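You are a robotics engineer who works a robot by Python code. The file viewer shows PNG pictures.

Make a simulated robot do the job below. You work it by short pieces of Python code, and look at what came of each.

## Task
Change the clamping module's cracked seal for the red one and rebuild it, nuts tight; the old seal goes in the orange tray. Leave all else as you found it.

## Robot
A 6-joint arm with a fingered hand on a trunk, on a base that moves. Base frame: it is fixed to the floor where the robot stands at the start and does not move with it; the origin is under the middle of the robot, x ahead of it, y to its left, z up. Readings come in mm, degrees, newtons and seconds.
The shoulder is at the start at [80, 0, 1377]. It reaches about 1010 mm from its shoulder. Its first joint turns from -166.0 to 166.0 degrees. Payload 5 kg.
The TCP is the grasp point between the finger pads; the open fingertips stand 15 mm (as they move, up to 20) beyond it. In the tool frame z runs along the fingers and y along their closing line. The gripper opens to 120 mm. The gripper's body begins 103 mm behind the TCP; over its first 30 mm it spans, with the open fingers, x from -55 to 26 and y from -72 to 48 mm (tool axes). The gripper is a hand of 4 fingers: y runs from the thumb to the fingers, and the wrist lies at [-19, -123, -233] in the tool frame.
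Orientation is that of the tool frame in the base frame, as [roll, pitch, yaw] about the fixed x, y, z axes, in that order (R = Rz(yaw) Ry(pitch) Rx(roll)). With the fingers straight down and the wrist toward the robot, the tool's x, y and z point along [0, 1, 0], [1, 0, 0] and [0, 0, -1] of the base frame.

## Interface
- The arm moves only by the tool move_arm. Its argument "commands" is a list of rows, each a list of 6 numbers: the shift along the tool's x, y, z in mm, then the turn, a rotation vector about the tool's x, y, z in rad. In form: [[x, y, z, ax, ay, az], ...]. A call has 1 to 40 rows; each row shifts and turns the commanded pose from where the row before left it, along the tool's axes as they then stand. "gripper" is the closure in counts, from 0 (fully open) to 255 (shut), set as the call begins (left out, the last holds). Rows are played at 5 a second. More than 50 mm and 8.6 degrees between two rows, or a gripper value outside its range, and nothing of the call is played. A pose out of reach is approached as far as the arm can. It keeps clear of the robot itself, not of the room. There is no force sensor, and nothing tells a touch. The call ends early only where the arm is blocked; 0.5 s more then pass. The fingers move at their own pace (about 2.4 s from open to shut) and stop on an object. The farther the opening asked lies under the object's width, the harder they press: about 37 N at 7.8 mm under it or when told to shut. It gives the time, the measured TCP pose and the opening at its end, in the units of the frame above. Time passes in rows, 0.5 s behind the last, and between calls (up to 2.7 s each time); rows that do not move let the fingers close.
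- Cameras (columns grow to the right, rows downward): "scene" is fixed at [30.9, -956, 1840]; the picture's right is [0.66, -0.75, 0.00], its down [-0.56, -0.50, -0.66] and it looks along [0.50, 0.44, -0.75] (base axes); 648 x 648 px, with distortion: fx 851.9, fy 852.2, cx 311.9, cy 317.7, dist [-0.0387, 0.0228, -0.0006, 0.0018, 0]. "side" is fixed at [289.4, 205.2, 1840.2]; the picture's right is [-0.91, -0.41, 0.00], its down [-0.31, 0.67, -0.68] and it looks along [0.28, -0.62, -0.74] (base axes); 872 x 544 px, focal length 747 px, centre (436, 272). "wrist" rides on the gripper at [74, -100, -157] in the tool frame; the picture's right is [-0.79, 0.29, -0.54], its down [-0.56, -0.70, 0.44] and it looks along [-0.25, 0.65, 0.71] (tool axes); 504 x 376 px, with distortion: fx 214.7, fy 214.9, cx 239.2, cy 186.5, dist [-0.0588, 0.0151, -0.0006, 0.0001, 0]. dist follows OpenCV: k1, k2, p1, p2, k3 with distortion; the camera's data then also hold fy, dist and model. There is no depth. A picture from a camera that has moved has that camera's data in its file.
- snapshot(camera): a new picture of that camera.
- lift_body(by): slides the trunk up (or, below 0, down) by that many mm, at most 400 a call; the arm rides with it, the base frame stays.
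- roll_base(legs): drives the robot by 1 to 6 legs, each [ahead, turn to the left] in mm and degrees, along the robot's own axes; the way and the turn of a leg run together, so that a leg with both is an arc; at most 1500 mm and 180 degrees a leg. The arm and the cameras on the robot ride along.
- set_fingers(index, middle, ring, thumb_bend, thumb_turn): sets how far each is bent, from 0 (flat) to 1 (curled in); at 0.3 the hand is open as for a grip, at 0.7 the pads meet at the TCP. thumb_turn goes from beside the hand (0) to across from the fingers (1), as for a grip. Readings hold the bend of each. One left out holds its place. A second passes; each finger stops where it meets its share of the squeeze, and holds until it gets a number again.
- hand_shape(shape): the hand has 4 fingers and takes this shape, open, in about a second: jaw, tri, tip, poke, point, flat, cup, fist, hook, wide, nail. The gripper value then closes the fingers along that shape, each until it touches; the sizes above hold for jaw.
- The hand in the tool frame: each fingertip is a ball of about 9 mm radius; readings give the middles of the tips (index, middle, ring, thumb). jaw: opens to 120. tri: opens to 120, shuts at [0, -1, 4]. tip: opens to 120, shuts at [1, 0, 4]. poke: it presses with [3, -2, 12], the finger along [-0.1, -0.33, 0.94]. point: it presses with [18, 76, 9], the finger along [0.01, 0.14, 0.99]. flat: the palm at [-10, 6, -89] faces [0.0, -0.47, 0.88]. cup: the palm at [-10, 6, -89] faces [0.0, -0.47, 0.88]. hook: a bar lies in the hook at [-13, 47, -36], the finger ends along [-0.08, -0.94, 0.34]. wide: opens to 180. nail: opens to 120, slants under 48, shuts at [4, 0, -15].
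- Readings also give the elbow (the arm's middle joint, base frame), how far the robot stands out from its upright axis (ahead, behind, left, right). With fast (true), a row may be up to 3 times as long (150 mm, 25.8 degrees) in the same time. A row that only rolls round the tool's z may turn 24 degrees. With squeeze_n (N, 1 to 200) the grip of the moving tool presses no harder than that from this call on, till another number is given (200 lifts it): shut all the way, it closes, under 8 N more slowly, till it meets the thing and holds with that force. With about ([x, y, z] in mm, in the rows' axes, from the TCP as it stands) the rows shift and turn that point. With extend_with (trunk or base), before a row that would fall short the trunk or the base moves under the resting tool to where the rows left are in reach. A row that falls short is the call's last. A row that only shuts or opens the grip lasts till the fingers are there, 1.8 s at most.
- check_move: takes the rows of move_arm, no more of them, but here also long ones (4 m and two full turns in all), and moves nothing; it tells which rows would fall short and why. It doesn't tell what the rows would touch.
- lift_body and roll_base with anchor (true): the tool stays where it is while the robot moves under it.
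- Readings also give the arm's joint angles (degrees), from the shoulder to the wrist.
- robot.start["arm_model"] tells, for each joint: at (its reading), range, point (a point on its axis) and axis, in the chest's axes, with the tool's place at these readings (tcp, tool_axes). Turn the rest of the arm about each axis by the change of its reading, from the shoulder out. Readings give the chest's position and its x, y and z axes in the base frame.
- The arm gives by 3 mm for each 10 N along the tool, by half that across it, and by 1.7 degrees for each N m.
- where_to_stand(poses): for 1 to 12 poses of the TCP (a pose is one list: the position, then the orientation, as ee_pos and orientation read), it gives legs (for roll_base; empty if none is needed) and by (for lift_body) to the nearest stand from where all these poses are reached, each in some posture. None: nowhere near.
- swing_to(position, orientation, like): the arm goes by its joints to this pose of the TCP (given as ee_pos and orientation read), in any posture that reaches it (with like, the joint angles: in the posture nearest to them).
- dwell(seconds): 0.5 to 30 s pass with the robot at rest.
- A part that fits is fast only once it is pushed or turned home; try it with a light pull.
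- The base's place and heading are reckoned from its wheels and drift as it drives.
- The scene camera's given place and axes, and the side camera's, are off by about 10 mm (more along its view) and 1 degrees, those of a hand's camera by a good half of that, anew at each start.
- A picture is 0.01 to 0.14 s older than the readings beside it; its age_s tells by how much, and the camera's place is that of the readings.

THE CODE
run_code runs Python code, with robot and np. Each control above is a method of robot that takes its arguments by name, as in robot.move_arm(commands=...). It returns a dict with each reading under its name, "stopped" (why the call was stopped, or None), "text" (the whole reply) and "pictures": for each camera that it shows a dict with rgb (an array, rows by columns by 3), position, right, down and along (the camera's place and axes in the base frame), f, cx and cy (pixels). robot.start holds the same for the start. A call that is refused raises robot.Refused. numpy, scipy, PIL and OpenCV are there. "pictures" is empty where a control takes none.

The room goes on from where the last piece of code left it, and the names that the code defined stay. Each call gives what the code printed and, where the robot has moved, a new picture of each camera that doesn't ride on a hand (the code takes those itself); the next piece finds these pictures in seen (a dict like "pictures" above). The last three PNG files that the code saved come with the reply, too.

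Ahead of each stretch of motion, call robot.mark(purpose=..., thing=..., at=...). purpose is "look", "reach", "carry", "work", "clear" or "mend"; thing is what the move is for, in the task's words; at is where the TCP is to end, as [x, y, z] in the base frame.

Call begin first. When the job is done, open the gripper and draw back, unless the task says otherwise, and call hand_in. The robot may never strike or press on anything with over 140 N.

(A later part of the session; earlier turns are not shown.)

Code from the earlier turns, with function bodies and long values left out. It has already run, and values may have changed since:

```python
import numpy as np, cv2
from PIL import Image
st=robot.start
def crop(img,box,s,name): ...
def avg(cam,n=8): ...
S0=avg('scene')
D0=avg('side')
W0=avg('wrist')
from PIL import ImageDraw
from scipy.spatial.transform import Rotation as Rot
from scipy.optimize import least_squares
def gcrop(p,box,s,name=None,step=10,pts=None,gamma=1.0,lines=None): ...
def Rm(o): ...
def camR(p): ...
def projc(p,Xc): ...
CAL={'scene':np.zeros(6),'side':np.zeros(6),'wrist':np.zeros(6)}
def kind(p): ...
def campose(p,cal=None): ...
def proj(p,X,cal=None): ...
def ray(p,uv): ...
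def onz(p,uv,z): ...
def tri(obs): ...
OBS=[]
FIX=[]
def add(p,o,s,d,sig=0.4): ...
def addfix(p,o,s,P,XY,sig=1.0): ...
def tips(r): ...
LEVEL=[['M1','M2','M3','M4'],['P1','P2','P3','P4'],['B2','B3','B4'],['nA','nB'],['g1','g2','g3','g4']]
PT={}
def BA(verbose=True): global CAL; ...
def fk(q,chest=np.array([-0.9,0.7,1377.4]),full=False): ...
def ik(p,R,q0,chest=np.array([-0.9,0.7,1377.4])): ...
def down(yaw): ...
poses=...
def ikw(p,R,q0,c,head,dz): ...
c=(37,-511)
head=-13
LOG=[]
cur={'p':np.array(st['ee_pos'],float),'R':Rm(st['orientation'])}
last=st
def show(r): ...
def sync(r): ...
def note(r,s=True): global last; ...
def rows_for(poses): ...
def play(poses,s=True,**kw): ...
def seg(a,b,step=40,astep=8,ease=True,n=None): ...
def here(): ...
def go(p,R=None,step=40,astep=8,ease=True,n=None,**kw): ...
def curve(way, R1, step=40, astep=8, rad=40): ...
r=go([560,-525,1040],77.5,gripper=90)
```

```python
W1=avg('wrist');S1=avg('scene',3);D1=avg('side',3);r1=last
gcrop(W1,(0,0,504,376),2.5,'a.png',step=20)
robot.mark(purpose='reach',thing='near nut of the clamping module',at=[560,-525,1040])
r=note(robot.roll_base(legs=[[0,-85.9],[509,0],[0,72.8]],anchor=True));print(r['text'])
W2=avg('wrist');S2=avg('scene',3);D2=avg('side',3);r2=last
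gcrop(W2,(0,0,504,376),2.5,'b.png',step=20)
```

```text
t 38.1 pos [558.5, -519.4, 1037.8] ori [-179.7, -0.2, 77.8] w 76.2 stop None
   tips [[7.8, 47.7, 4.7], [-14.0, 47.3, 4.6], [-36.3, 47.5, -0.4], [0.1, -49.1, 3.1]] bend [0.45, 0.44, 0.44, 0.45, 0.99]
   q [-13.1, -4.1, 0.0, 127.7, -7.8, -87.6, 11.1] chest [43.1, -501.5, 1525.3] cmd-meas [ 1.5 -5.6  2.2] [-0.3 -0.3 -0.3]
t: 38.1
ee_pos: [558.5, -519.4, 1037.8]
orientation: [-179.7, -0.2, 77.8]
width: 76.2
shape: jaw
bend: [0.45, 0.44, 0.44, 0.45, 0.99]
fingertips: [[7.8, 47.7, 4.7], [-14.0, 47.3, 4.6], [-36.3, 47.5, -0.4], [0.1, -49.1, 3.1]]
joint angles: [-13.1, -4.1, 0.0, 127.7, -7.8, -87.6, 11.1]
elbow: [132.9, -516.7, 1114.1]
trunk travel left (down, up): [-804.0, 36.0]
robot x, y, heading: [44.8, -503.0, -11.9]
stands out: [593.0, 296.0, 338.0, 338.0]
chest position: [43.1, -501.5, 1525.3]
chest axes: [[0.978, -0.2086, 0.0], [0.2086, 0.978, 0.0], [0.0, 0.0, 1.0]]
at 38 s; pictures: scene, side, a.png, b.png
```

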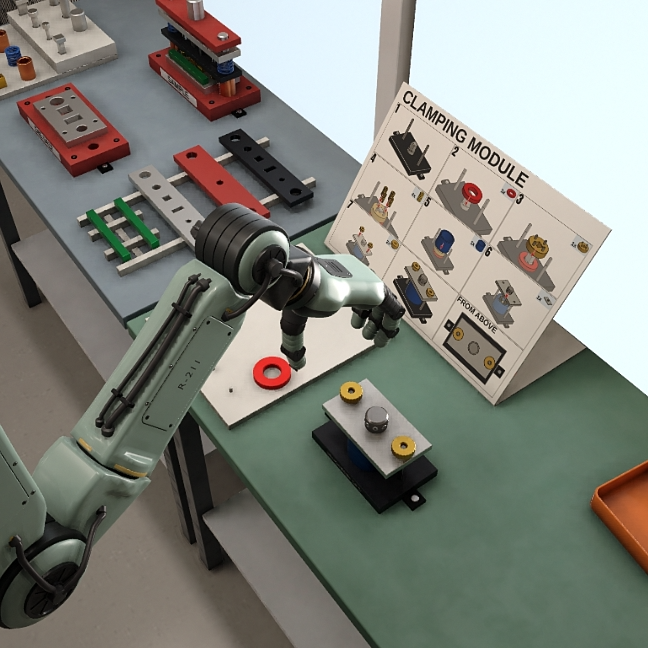

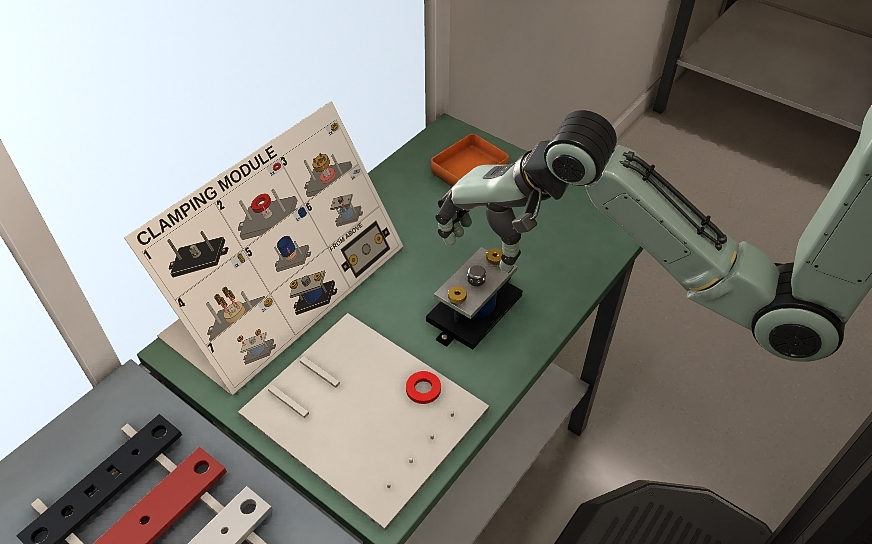

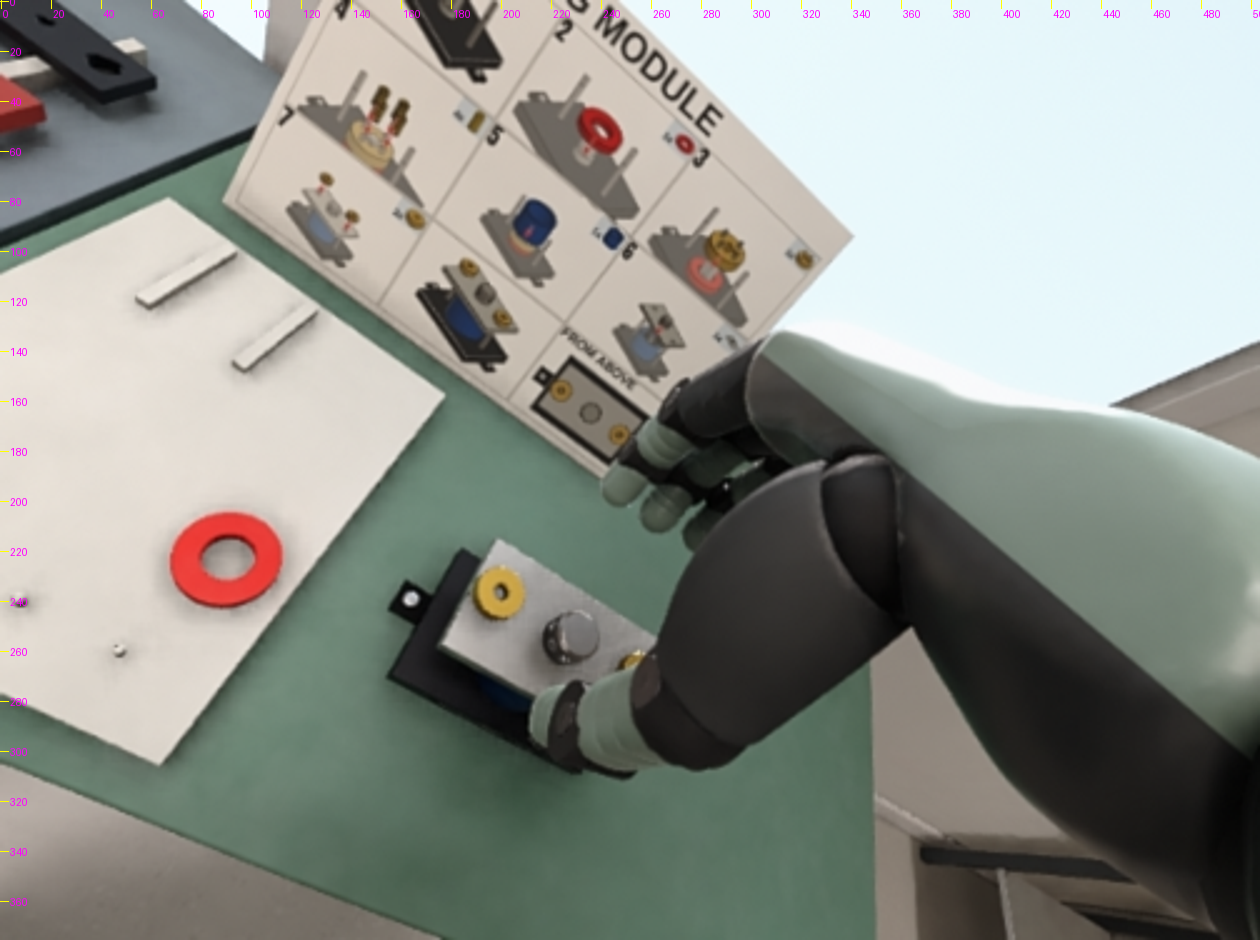

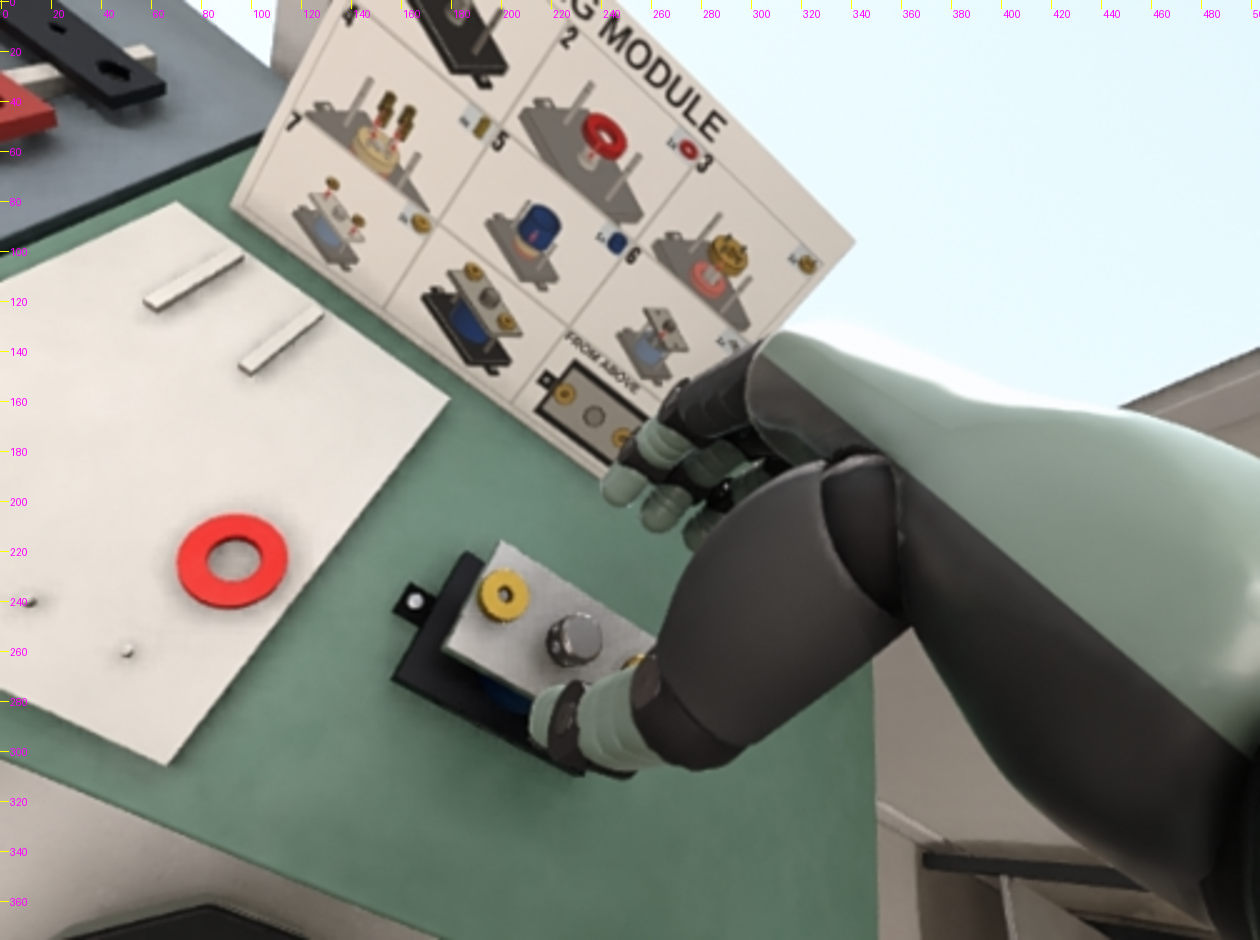

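```python
sync(last)
gcrop(W1,(145,200,275,315),10,'a.png',gamma=.7)
gcrop(W2,(145,200,275,315),10,'b.png',gamma=.7)
a=gcrop(W1,(0,70,190,315),4);b=gcrop(W2,(0,70,190,315),4)
im=Image.new('RGB',(1520,980));im.paste(a,(0,0));im.paste(b,(760,0));im.save('c.png')
```

```text
at 38 s; pictures: a.png, b.png, c.png
```

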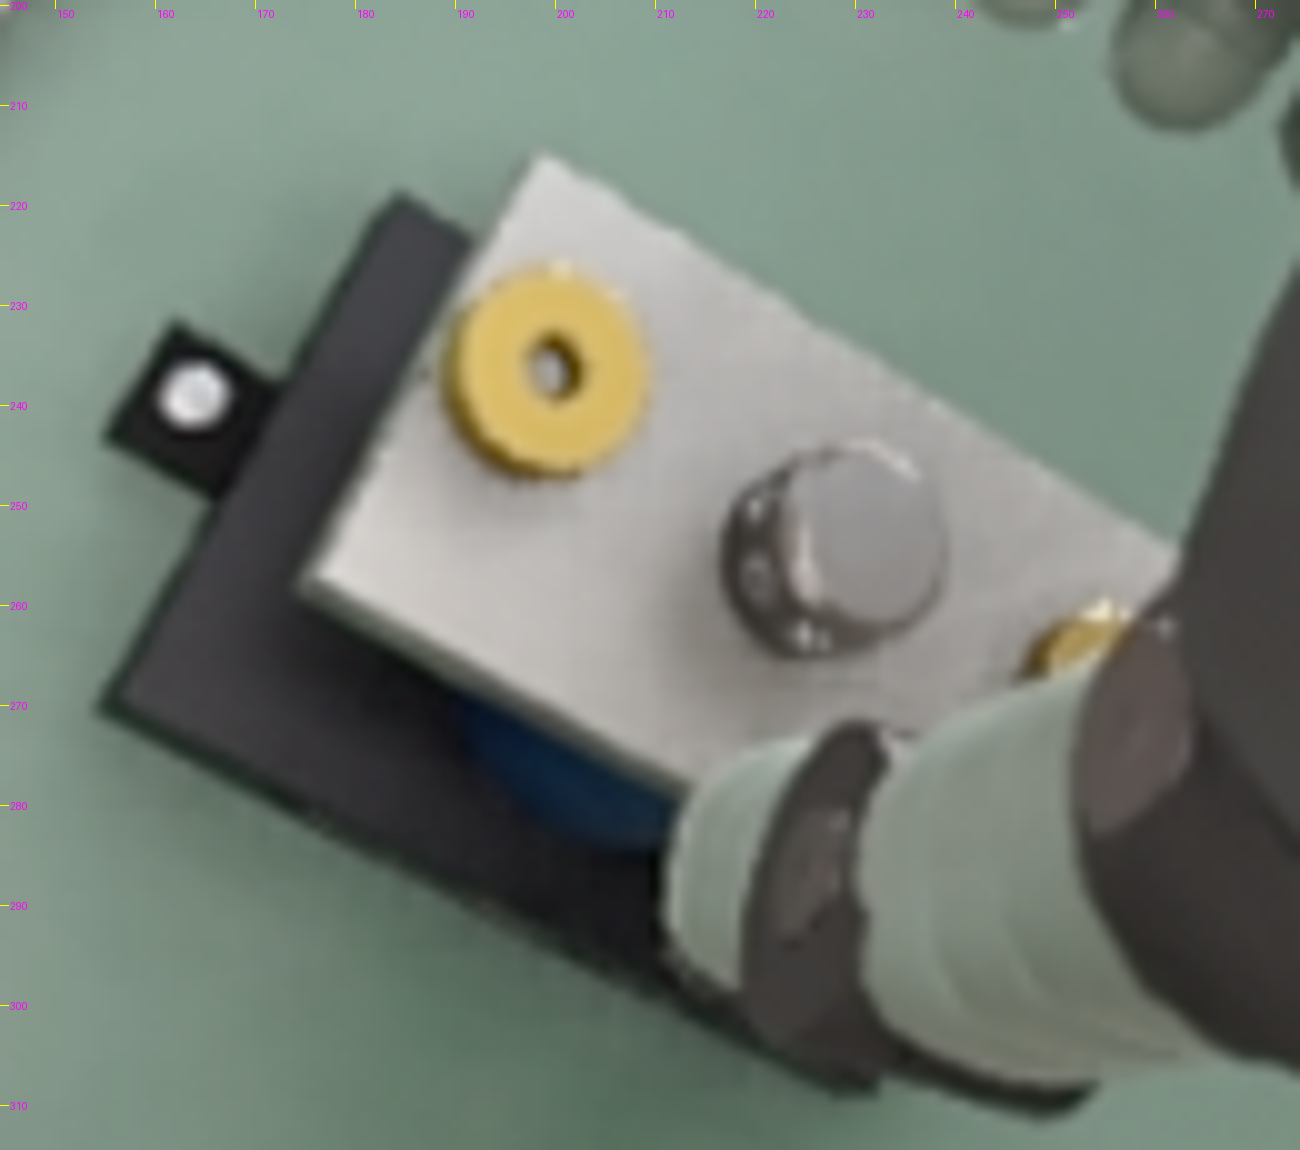

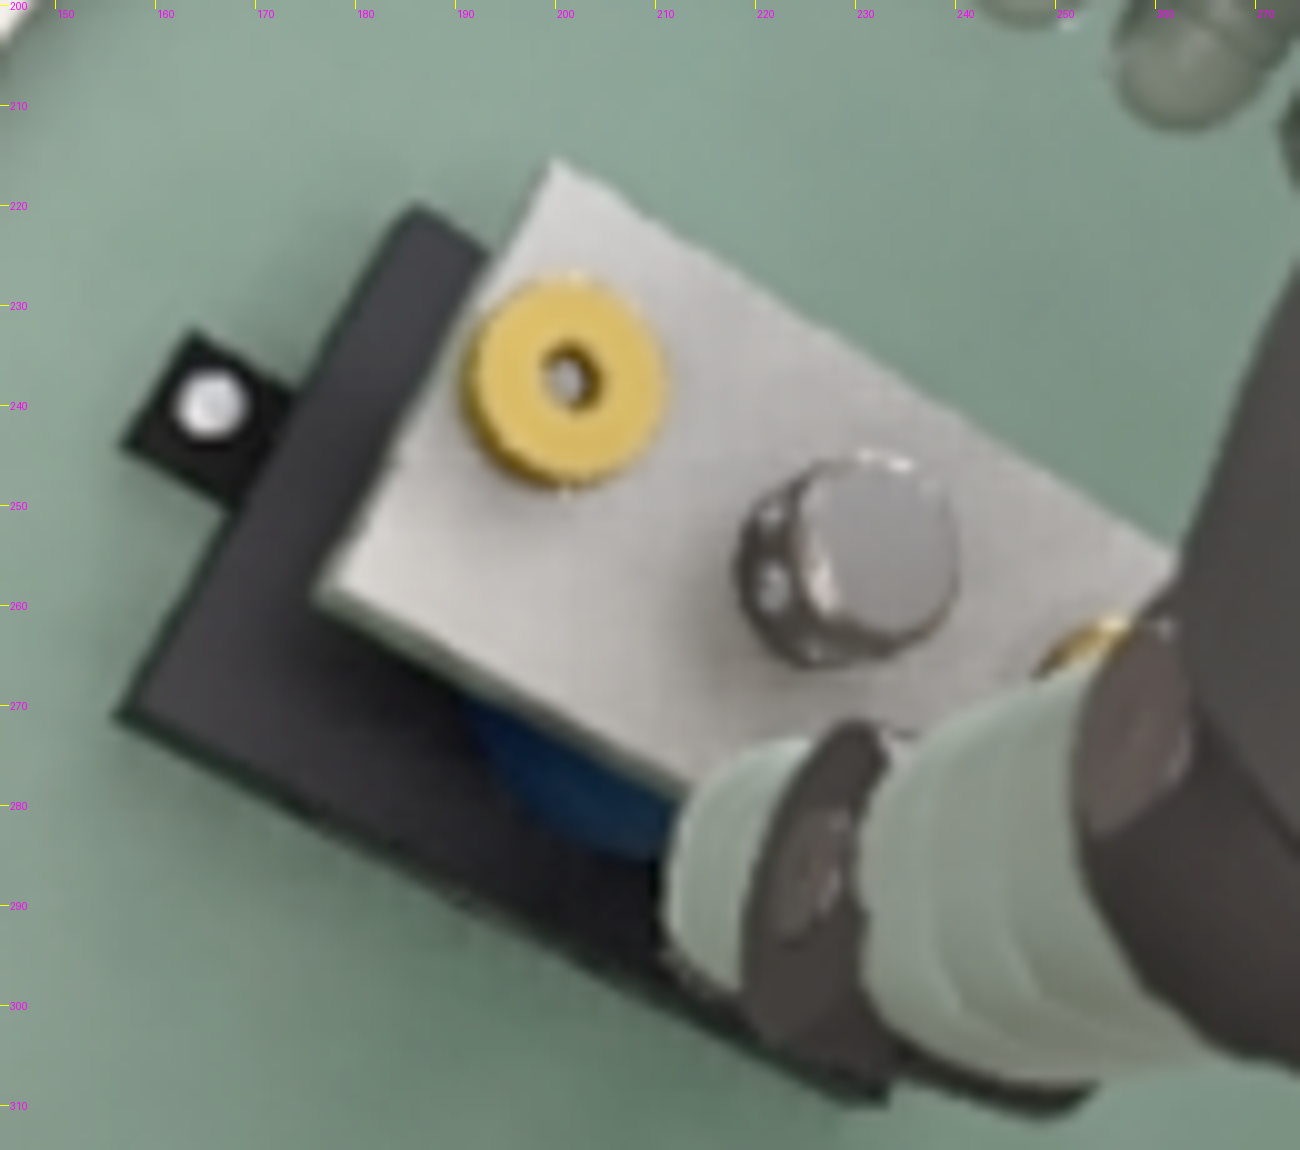

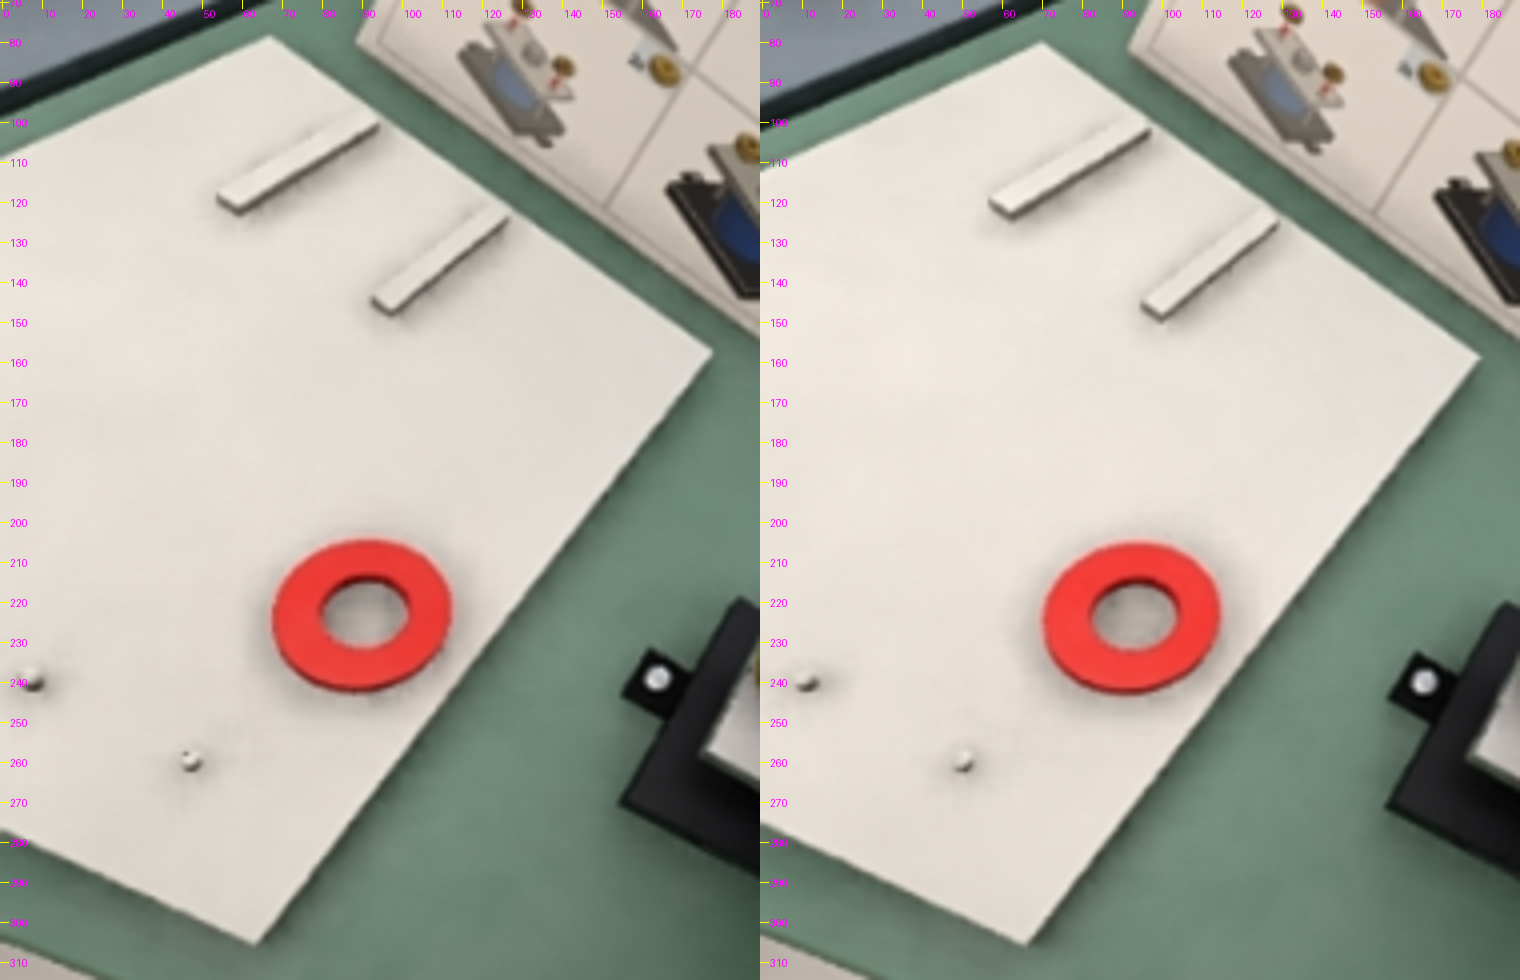

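```python
add(W1,(145,200),10,dict(nA=(554,368),knob=(872,537),P1=(543,150),P2=(315,577),B2b=(95,710),sA=(194,394)))
add(W2,(145,200),10,dict(nA=(572,377),knob=(886,545),P1=(555,156),P2=(332,584),B2b=(111,716),sA=(211,404)))
add(W1,(0,70),4,dict(M1=(269,35),M4=(714,351),M3=(257,945),red=(364,612),g3=(33,681),g4=(191,761),SH4=(356,42)))
add(W2,(-190,70),4,dict(M1=(1043,42),M4=(1481,356),M3=(1028,945),red=(1134,615),g3=(808,682),g4=(964,761),SH4=(1127,49)))
add(W1,(0,0),2.5,dict(SH2=(854,236)),0.6);add(W2,(0,0),2.5,dict(SH2=(857,241)),0.6)
W0['old']=W1['old']=True
FIX=[(p,P,uv,s,True) for p,P,uv,s in FIX]
def addfix(p,o,s,P,XY,sig=1.0,old=False): FIX.append((p,np.array(P),np.array([o[0]+XY[0]/s-.5,o[1]+XY[1]/s-.5]),sig,old))
ODO=np.zeros(3);NUI={}
def odo(o):
    R=Rm([0,0,o[2]]);c=np.array([45,-503,0.]);return R,c-R@c+[o[0],o[1],0]
def campose(p,cal=None,o=None,nu=None):
    c=(cal or CAL)[kind(p)]
    if '_R' not in p: p['_R']=camR(p)
    R=p['_R'];t=np.array(p['position'],float)+R@c[:3];R=R@Rot.from_rotvec(np.radians(c[3:])).as_matrix()
    if nu is None: nu=NUI.get(id(p))
    if nu is not None:
        tc=t+R@np.array([-12,50,195.]);dR=Rot.from_rotvec(np.radians(nu[3:])).as_matrix()
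        t=tc+dR@(t-tc)+nu[:3];R=dR@R
    if p.get('old'):
        A,b=odo(ODO if o is None else o);t=A@t+b;R=A@R
    return t,R
def proj(p,X,cal=None,o=None,nu=None):
    t,R=campose(p,cal,o,nu); return projc(p,(np.atleast_2d(X)-t)@R)
from scipy.sparse import lil_matrix
def BA(verbose=True,sp=0.4,sr=0.12):
    global CAL,ODO
    names=sorted({o[1] for o in OBS})
    for n in names:
        if n not in PT:
            ob=[(o[0],o[2]) for o in OBS if o[1]==n]
            PT[n]=tri(ob) if len(ob)>1 else onz(*ob[0],850)
    views={}
    for o in OBS: views.setdefault(id(o[0]),[]).append(o)
    wv=[k for k,v in views.items() if kind(v[0][0])=='wrist']
    x0=np.r_[CAL['scene'],CAL['side'],CAL['wrist'],ODO,np.concatenate([PT[n] for n in names]),np.concatenate([NUI.get(k,np.zeros(6)) for k in wv])]
    ix={n:21+3*i for i,n in enumerate(names)};iw={k:21+3*len(names)+6*i for i,k in enumerate(wv)}
    pre={k:(np.array([[ix[o[1]],ix[o[1]]+1,ix[o[1]]+2] for o in v]),np.array([o[2] for o in v]),np.array([o[3] for o in v])[:,None]) for k,v in views.items()}
    def f(x):
        cal={'scene':x[:6],'side':x[6:12],'wrist':x[12:18]};o=x[18:21]
        r=[x[:6]/[7,7,12,.7,.7,.7],x[6:12]/[7,7,12,.7,.7,.7],x[12:18]/[4,4,6,.5,.5,.5],o/[6,6,.6]]
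        for k,v in views.items():
            nu=x[iw[k]:iw[k]+6] if k in iw else None
            I,U,Sg=pre[k]
            r.append(((proj(v[0][0],x[I],cal,o,nu)-U)/Sg).ravel())
            if nu is not None: r.append(nu/[sp,sp,sp,sr,sr,sr])
        A,b=odo(o)
        for p,P,uv,s,old in FIX: r.append((proj(p,A@P+b if old else P,cal,o,np.zeros(6))[0]-uv)/s)
        for L in LEVEL:
            z=np.array([x[ix[n]+2] for n in L if n in ix]); r.append((z-z.mean())/0.15)
        return np.concatenate(r)
    s=least_squares(f,x0,loss='soft_l1',f_scale=2,x_scale='jac')
    x=s.x; CAL={'scene':x[:6],'side':x[6:12],'wrist':x[12:18]};ODO=x[18:21]
    for k in wv: NUI[k]=x[iw[k]:iw[k]+6]
    C=np.linalg.pinv(s.jac.T@s.jac); sd=np.sqrt(np.diag(C))
    for n in names: PT[n]=x[ix[n]:ix[n]+3].copy()
    if verbose:
        print(CAL,'odo',ODO,'wsd',sd[12:18]);
        for k in wv: print('  nui',NUI[k])
        for n in names:
            if verbose is True or n in verbose: print(n,PT[n].round(1),sd[ix[n]:ix[n]+3].round(1),[ float(np.linalg.norm(proj(o[0],PT[n])[0]-o[2]).round(1)) for o in OBS if o[1]==n])
        A,b=odo(ODO)
        print('fix',[(kind(p)[:2],(proj(p,A@P+b if old else P,nu=np.zeros(6))[0]-uv).round(1).tolist()) for p,P,uv,s_,old in FIX])
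BA()
T=tips(r2)
def sidebyside(ims,name):
    im=Image.new('RGB',(sum(i.width for i in ims),max(i.height for i in ims)));x=0
    for i in ims: im.paste(i,(x,0));x+=i.width
    im.save(name)
gcrop(S2,(275,290,410,380),10,'a.png',pts=proj(S2,T),gamma=.7)
gcrop(D2,(425,185,535,280),10,'b.png',pts=proj(D2,T),gamma=.7)
gcrop(W2,(200,170,300,320),8,'c.png',pts=proj(W2,T,nu=np.zeros(6)),gamma=.7)
```

```text
{'scene': array([-3.21,  3.58, 30.84,  0.63,  0.19,  0.43]), 'side': array([ 0.78,  1.11, 10.21, -0.48, -0.31, -0.34]), 'wrist': array([-2.72, -2.45, -3.68, -0.14,  0.36, -0.2 ])} odo [ 0.2   5.26 -0.17] wsd [0.97 0.93 2.19 0.15 0.17 0.15]
  nui [-0.13 -0.    0.17  0.04 -0.07  0.01]
  nui [ 0.14  0.03 -0.23 -0.02  0.02 -0.05]
  nui [ 0.   -0.03  0.09 -0.04  0.06  0.03]
B2 [ 547.5 -495.2  836. ] [1.5 1.5 2.1] [0.1, 0.2]
B2b [ 547.7 -495.4  822.3] [1.5 1.5 2.1] [0.1, 0.3, 0.3, 0.1]
B3 [ 514.8 -639.6  836. ] [1.5 1.6 2.1] [0.2, 0.3]
B4 [ 611.  -662.6  836. ] [1.7 1.7 2.1] [0.0]
M1 [ 827.3 -226.9  832.3] [2.4 2.  2. ] [0.2, 0.2, 0.3, 0.0, 0.3]
M2 [ 536.4 -159.   832.3] [2.  1.8 2. ] [0.3, 0.4, 0.2]
M3 [ 479.7 -400.4  832.3] [1.5 1.5 2. ] [0.6, 0.3, 0.0, 0.2, 0.2]
M4 [ 770.5 -468.8  832.3] [1.9 1.7 2. ] [0.3, 0.2, 0.6, 0.2, 0.1]
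P1 [ 631.5 -521.2  896.3] [1.5 1.5 1.9] [0.4, 0.1, 0.6, 0.2]
P2 [ 557.7 -504.7  896.3] [1.4 1.4 1.9] [0.4, 0.3, 0.1, 0.1]
P3 [ 527.6 -636.1  896.3] [1.5 1.6 1.9] [0.1, 0.2]
P4 [ 601.7 -652.7  896.3] [1.5 1.7 1.9] [0.1, 0.1]
SH1 [1001.5 -286.4 1085.2] [2.7 2.3 2.2] [0.3, 0.3]
SH2 [ 903.8 -692.9 1084.5] [2.3 2.1 1.9] [0.4, 0.6, 0.6, 0.2, 0.1]
SH3 [ 759.4 -658.4  824.6] [2.2 2.  2.6] [0.1, 0.2]
SH4 [ 856.9 -251.3  825.9] [2.5 2.  2.3] [0.2, 0.3, 0.6, 0.2, 0.3]
g1 [ 559.1 -214.8  836.3] [1.9 1.7 1.9] [0.3, 0.2, 0.1]
g2 [ 547.6 -263.4  836.2] [1.8 1.6 1.9] [0.1, 0.2, 0.1]
g3 [ 536.2 -311.7  836.2] [1.7 1.5 1.9] [0.2, 0.1, 0.1, 0.1, 0.1]
g4 [ 525.  -359.8  836.2] [1.6 1.5 1.9] [0.5, 0.2, 0.2, 0.2, 0.4]
knob [ 579.1 -578.4  920.3] [1.4 1.5 1.9] [0.1, 0.3, 0.2, 0.3]
nA [ 591.3 -526.3  912.9] [1.5 1.4 1.9] [0.1, 0.3, 0.3, 0.1, 0.2]
nB [ 567.9 -631.   912.9] [1.5 1.6 1.9] [0.2, 0.3]
red [ 585.1 -384.1  841.6] [1.6 1.5 2. ] [0.5, 0.2, 0.3, 0.1, 0.3]
sA [ 598.9 -494.3  829.5] [1.6 1.6 2.2] [0.3, 0.3, 0.1, 0.2]
fix [('wr', [0.2, -0.5]), ('wr', [-0.1, 0.1]), ('wr', [-0.4, 0.6]), ('si', [-0.1, -0.1]), ('si', [-0.2, 0.0])]
at 38 s; pictures: a.png, b.png, c.png
```

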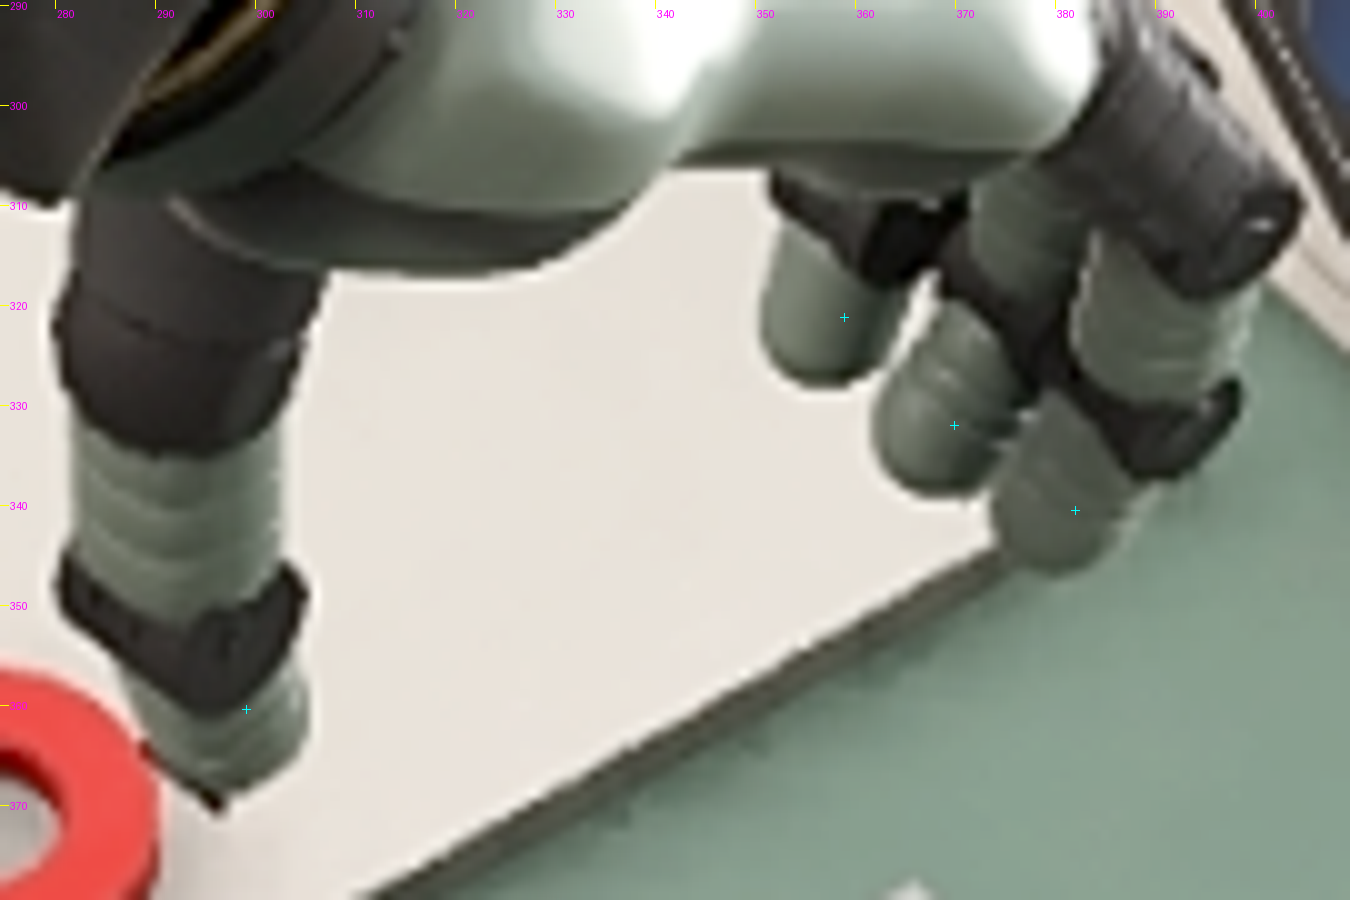

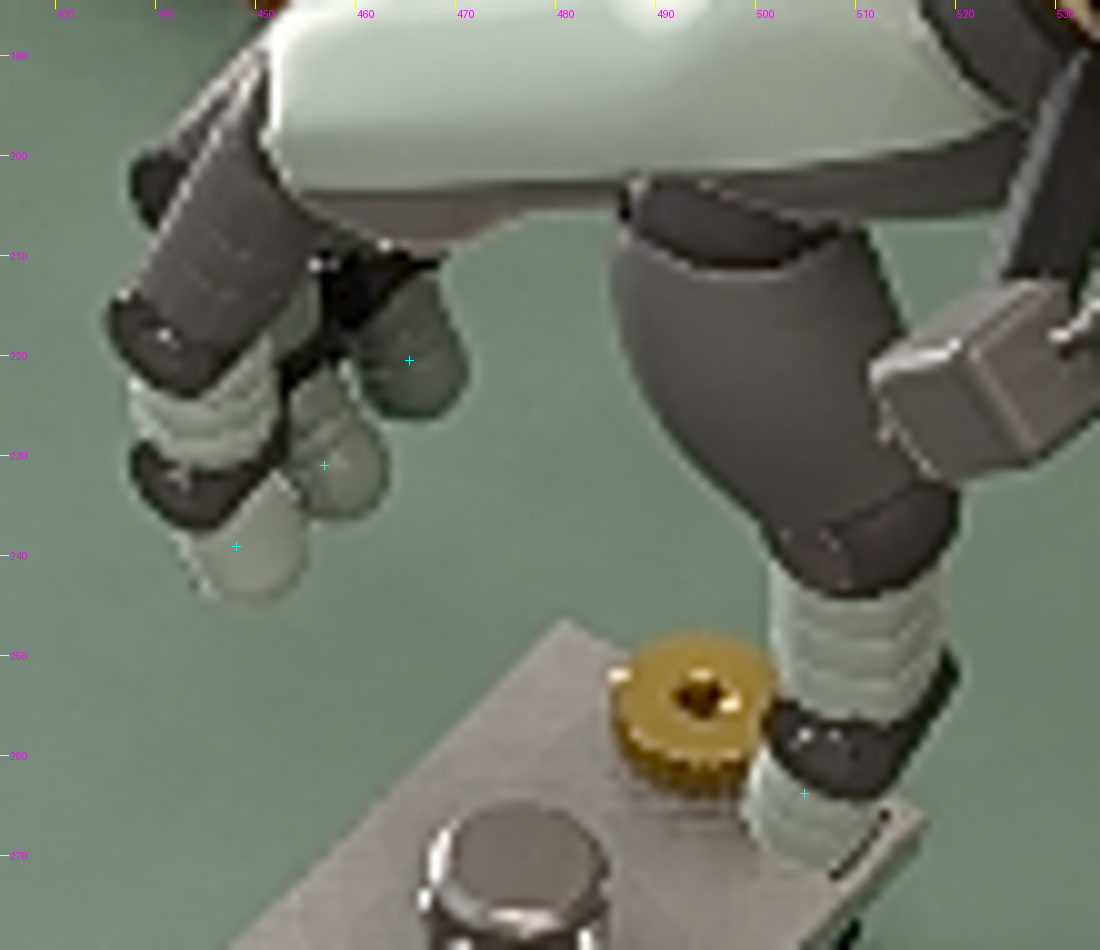

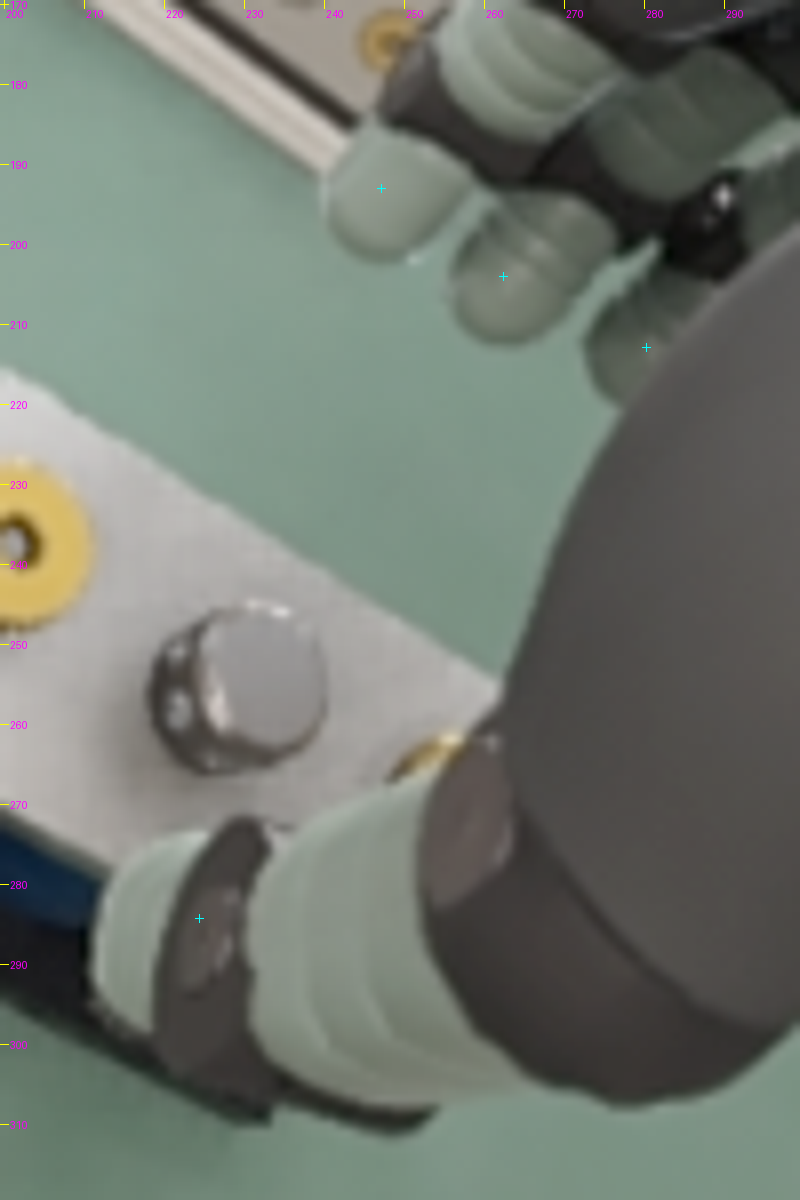

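```python
for P_,xy in zip(T,[(825,323),(937,432),(1055,512),(235,715)]): addfix(S2,(275,290),10,P_,xy,1.0)
for P_,xy in zip(T,[(252,546),(333,464),(412,363),(803,808)]): addfix(D2,(425,185),10,P_,xy,1.0)
for P_,xy in zip(T,[(380,203),(505,290)]): addfix(W2,(200,170),8,P_,xy,1.0)
BA(['nA','nB','knob','P1','B2','B2b','M3','red'])
def circ(c,r,z=None,n=48,R=None):
    a=np.linspace(0,2*np.pi,n+1);c=np.array(c,float)
    if z is not None: c=np.array([c[0],c[1],z])
    D=np.c_[r*np.cos(a),r*np.sin(a),0*a]
    return c+(D if R is None else D@R.T)
def over(p,curves,c,half,s,name=None,gamma=.7,pts=None):
    u,v=proj(p,c)[0];box=(int(u-half),int(v-half),int(u-half)+2*half,int(v-half)+2*half)
    im=gcrop(p,box,s,None,gamma=gamma,pts=None if pts is None else proj(p,pts));d=ImageDraw.Draw(im)
    for C in curves:
        for (a,b) in proj(p,C):
            X=(a-box[0]+.5)*s;Y=(b-box[1]+.5)*s;d.ellipse([X-1,Y-1,X+1,Y+1],fill=(0,255,255))
    if name: im.save(name)
    print('box',kind(p),box[:2],'s',s)
    return im
zP=PT['P1'][2]
cs=[circ(PT['nA'],14),circ(PT['nA'],14,PT['nA'][2]-9),circ(PT['nA'],4),circ(PT['nA'],10,zP),circ(PT['knob'],12),circ(PT['knob'],14.5,zP)]
c=(PT['nA']+PT['knob'])/2
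over(S0,cs,c,36,14,'a.png');over(D0,cs,c,30,17,'b.png');over(W2,cs,c,34,15,'c.png')
```

```text
{'scene': array([-1.59,  2.65, 29.53,  0.6 ,  0.2 ,  0.47]), 'side': array([ 0.39,  0.35,  9.53, -0.48, -0.35, -0.31]), 'wrist': array([-2.57, -3.3 , -2.51, -0.15,  0.39, -0.18])} odo [ 0.31  4.98 -0.16] wsd [0.86 0.81 1.16 0.15 0.17 0.15]
  nui [-0.24 -0.02  0.13  0.04 -0.04  0.01]
  nui [ 0.17  0.03 -0.19 -0.02  0.01 -0.06]
  nui [ 0.08 -0.1   0.14 -0.05  0.04  0.03]
B2 [ 549.2 -495.9  835.1] [0.9 0.8 1.3] [0.1, 0.1]
B2b [ 549.4 -496.   821.4] [0.9 0.8 1.4] [0.1, 0.3, 0.3, 0.1]
M3 [ 481.3 -400.8  831.5] [0.9 0.9 1.2] [0.6, 0.3, 0.0, 0.2, 0.2]
P1 [ 633.3 -522.   895.5] [0.8 0.7 1. ] [0.4, 0.1, 0.6, 0.2]
knob [ 580.8 -579.2  919.6] [0.7 0.7 1.1] [0.2, 0.3, 0.2, 0.3]
nA [ 593.  -527.   912.1] [0.7 0.7 1. ] [0.2, 0.3, 0.4, 0.2, 0.3]
nB [ 569.6 -631.9  912.1] [0.9 0.8 1. ] [0.2, 0.2]
red [ 586.8 -384.5  840.8] [1.  0.9 1.3] [0.5, 0.2, 0.3, 0.1, 0.3]
fix [('wr', [0.1, 0.2]), ('wr', [-0.2, 0.8]), ('wr', [-0.4, 1.3]), ('si', [0.6, 0.0]), ('si', [0.6, 0.2]), ('sc', [0.6, -0.2]), ('sc', [0.3, -0.3]), ('sc', [0.6, 0.1]), ('sc', [-0.2, -0.2]), ('si', [-0.8, 0.5]), ('si', [-0.1, 0.6]), ('si', [0.5, 0.1]), ('si', [0.9, -1.0]), ('wr', [0.0, -1.1]), ('wr', [-0.3, -0.9])]
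box scene (327, 365) s 14
box side (436, 251) s 17
box wrist (183, 211) s 15
at 38 s; pictures: a.png, b.png, c.png
```

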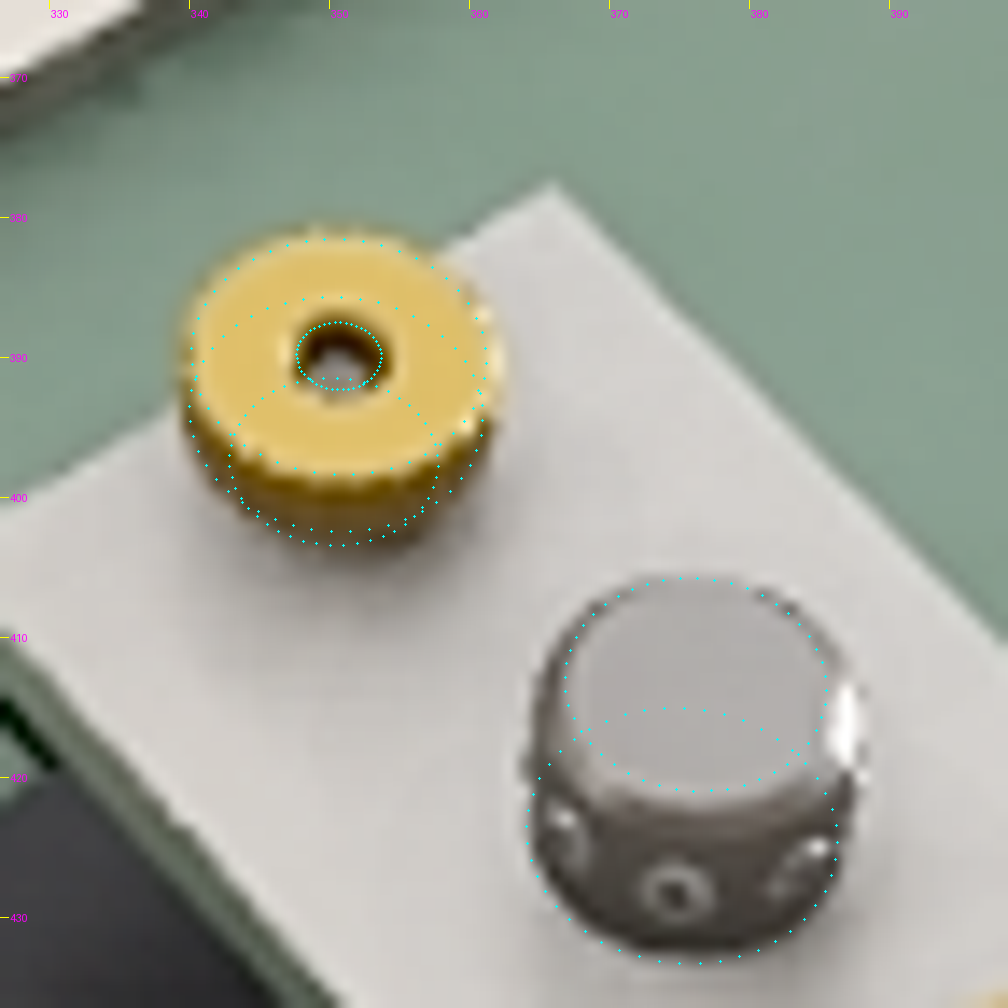

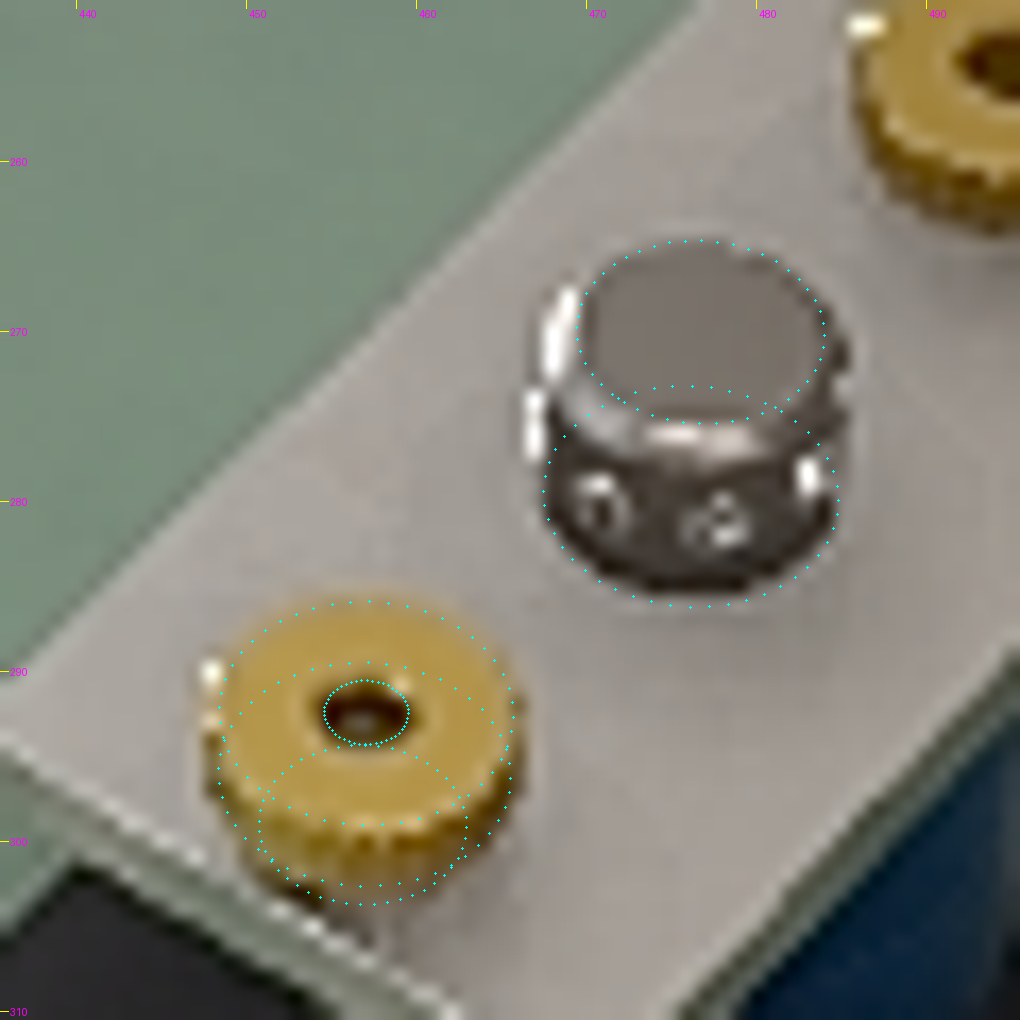

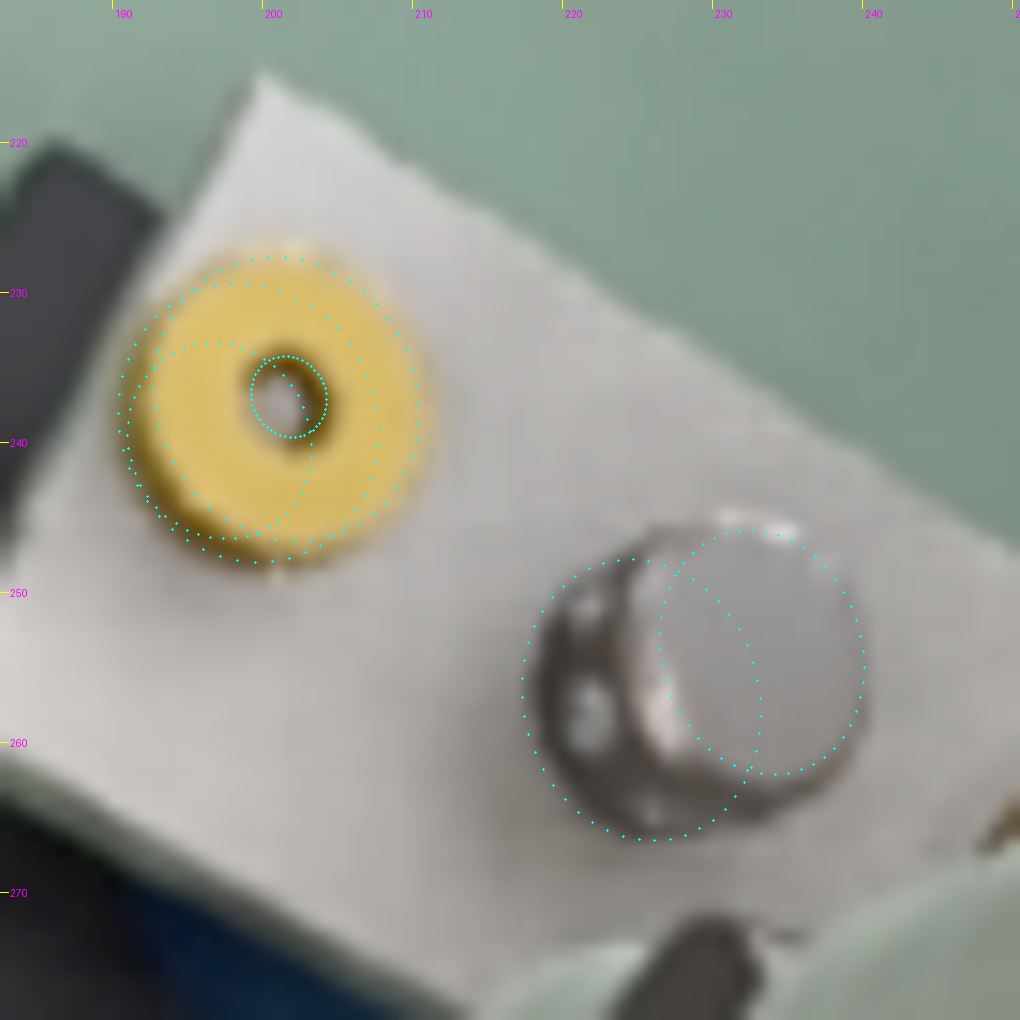

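```python
robot.mark(purpose='reach',thing='near nut of the clamping module',at=[593,-527,950])
r=note(robot.hand_shape(shape='tri'))
def G(w): return int(round(np.clip(255*(1-(w+1.0)/120),0,255)))
def tcp_for(c,yaw,z,off): 
    R=down(yaw);p=np.array([c[0],c[1],z],float)-R@np.array([off[0],off[1],0]);return p
r=go(tcp_for(PT['nA'],38,948,(-3,0)),38,gripper=G(40))
print(r['text'])
def look(n=6):
    W=avg('wrist',n);S=avg('scene',2);D=avg('side',2)
    for p in (W,S,D): p['r']={k:v for k,v in last.items() if k!='pictures'}
    return W,S,D
W3,S3,D3=look()
def three(V,cs,c,pts=None,k=1.0,gamma=.7):
    W,S,D=V
    over(S,cs,c,int(50*k),10/k,'a.png',pts=pts,gamma=gamma);over(D,cs,c,int(40*k),12.5/k,'b.png',pts=pts,gamma=gamma);over(W,cs,c,int(62.5*k),8/k,'c.png',pts=pts,gamma=gamma)
three((W3,S3,D3),[circ(PT['nA'],15),circ(PT['knob'],12)],PT['nA']+[0,0,25],pts=tips(last))
```

```text
t 39.0 pos [558.6, -519.7, 1038.0] ori [-179.7, -0.1, 77.8] w 119.3 stop None
   tips [[10.7, 67.1, 4.7], [-12.0, 69.8, 5.4], [-33.2, -9.5, -60.1], [0.6, -68.7, 2.6]] bend [0.31, 0.3, 0.92, 0.3, 0.97]
   q [-13.1, -4.1, 0.0, 127.8, -7.9, -87.6, 11.2] chest [43.1, -501.4, 1525.3] cmd-meas [-0.1  0.3 -0.2] [ 0.1 -0.   0. ]
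t 41.1 pos [596.4, -525.6, 948.2] ori [-179.9, -0.1, 37.9] w 41.4 stop None
   tips [[10.4, 29.1, 4.8], [-10.8, 29.0, 5.3], [-33.4, -9.6, -64.8], [0.3, -30.6, 2.1]] bend [0.56, 0.56, 0.95, 0.55, 1.0]
   q [-23.5, 2.1, 0.0, 104.7, -32.5, -88.5, 59.0] chest [43.1, -501.3, 1525.3] cmd-meas [-1.   0.4 -0.2] [-0.1  0.   0.1]
t: 41.1
ee_pos: [596.4, -525.6, 948.2]
orientation: [-179.9, -0.1, 37.9]
width: 41.4
shape: tri
bend: [0.56, 0.56, 0.95, 0.55, 1.0]
fingertips: [[10.4, 29.1, 4.8], [-10.8, 29.0, 5.3], [-33.4, -9.6, -64.8], [0.3, -30.6, 2.1]]
joint angles: [-23.5, 2.1, 0.0, 104.7, -32.5, -88.5, 59.0]
elbow: [174.1, -509.6, 1116.8]
joints allow a turn about the tool's z of: [50.0, -160.0]
trunk travel left (down, up): [-804.0, 36.0]
robot x, y, heading: [44.8, -503.0, -12.0]
stands out: [606.0, 296.0, 338.0, 338.0]
chest position: [43.1, -501.3, 1525.3]
chest axes: [[0.9779, -0.2091, 0.0], [0.2091, 0.9779, -0.0001], [0.0, 0.0001, 1.0]]
box scene (301, 328) s 10.0
box side (417, 242) s 12.5
box wrist (174, 177) s 8.0
at 41 s; pictures: scene, side, a.png, b.png, c.png
```

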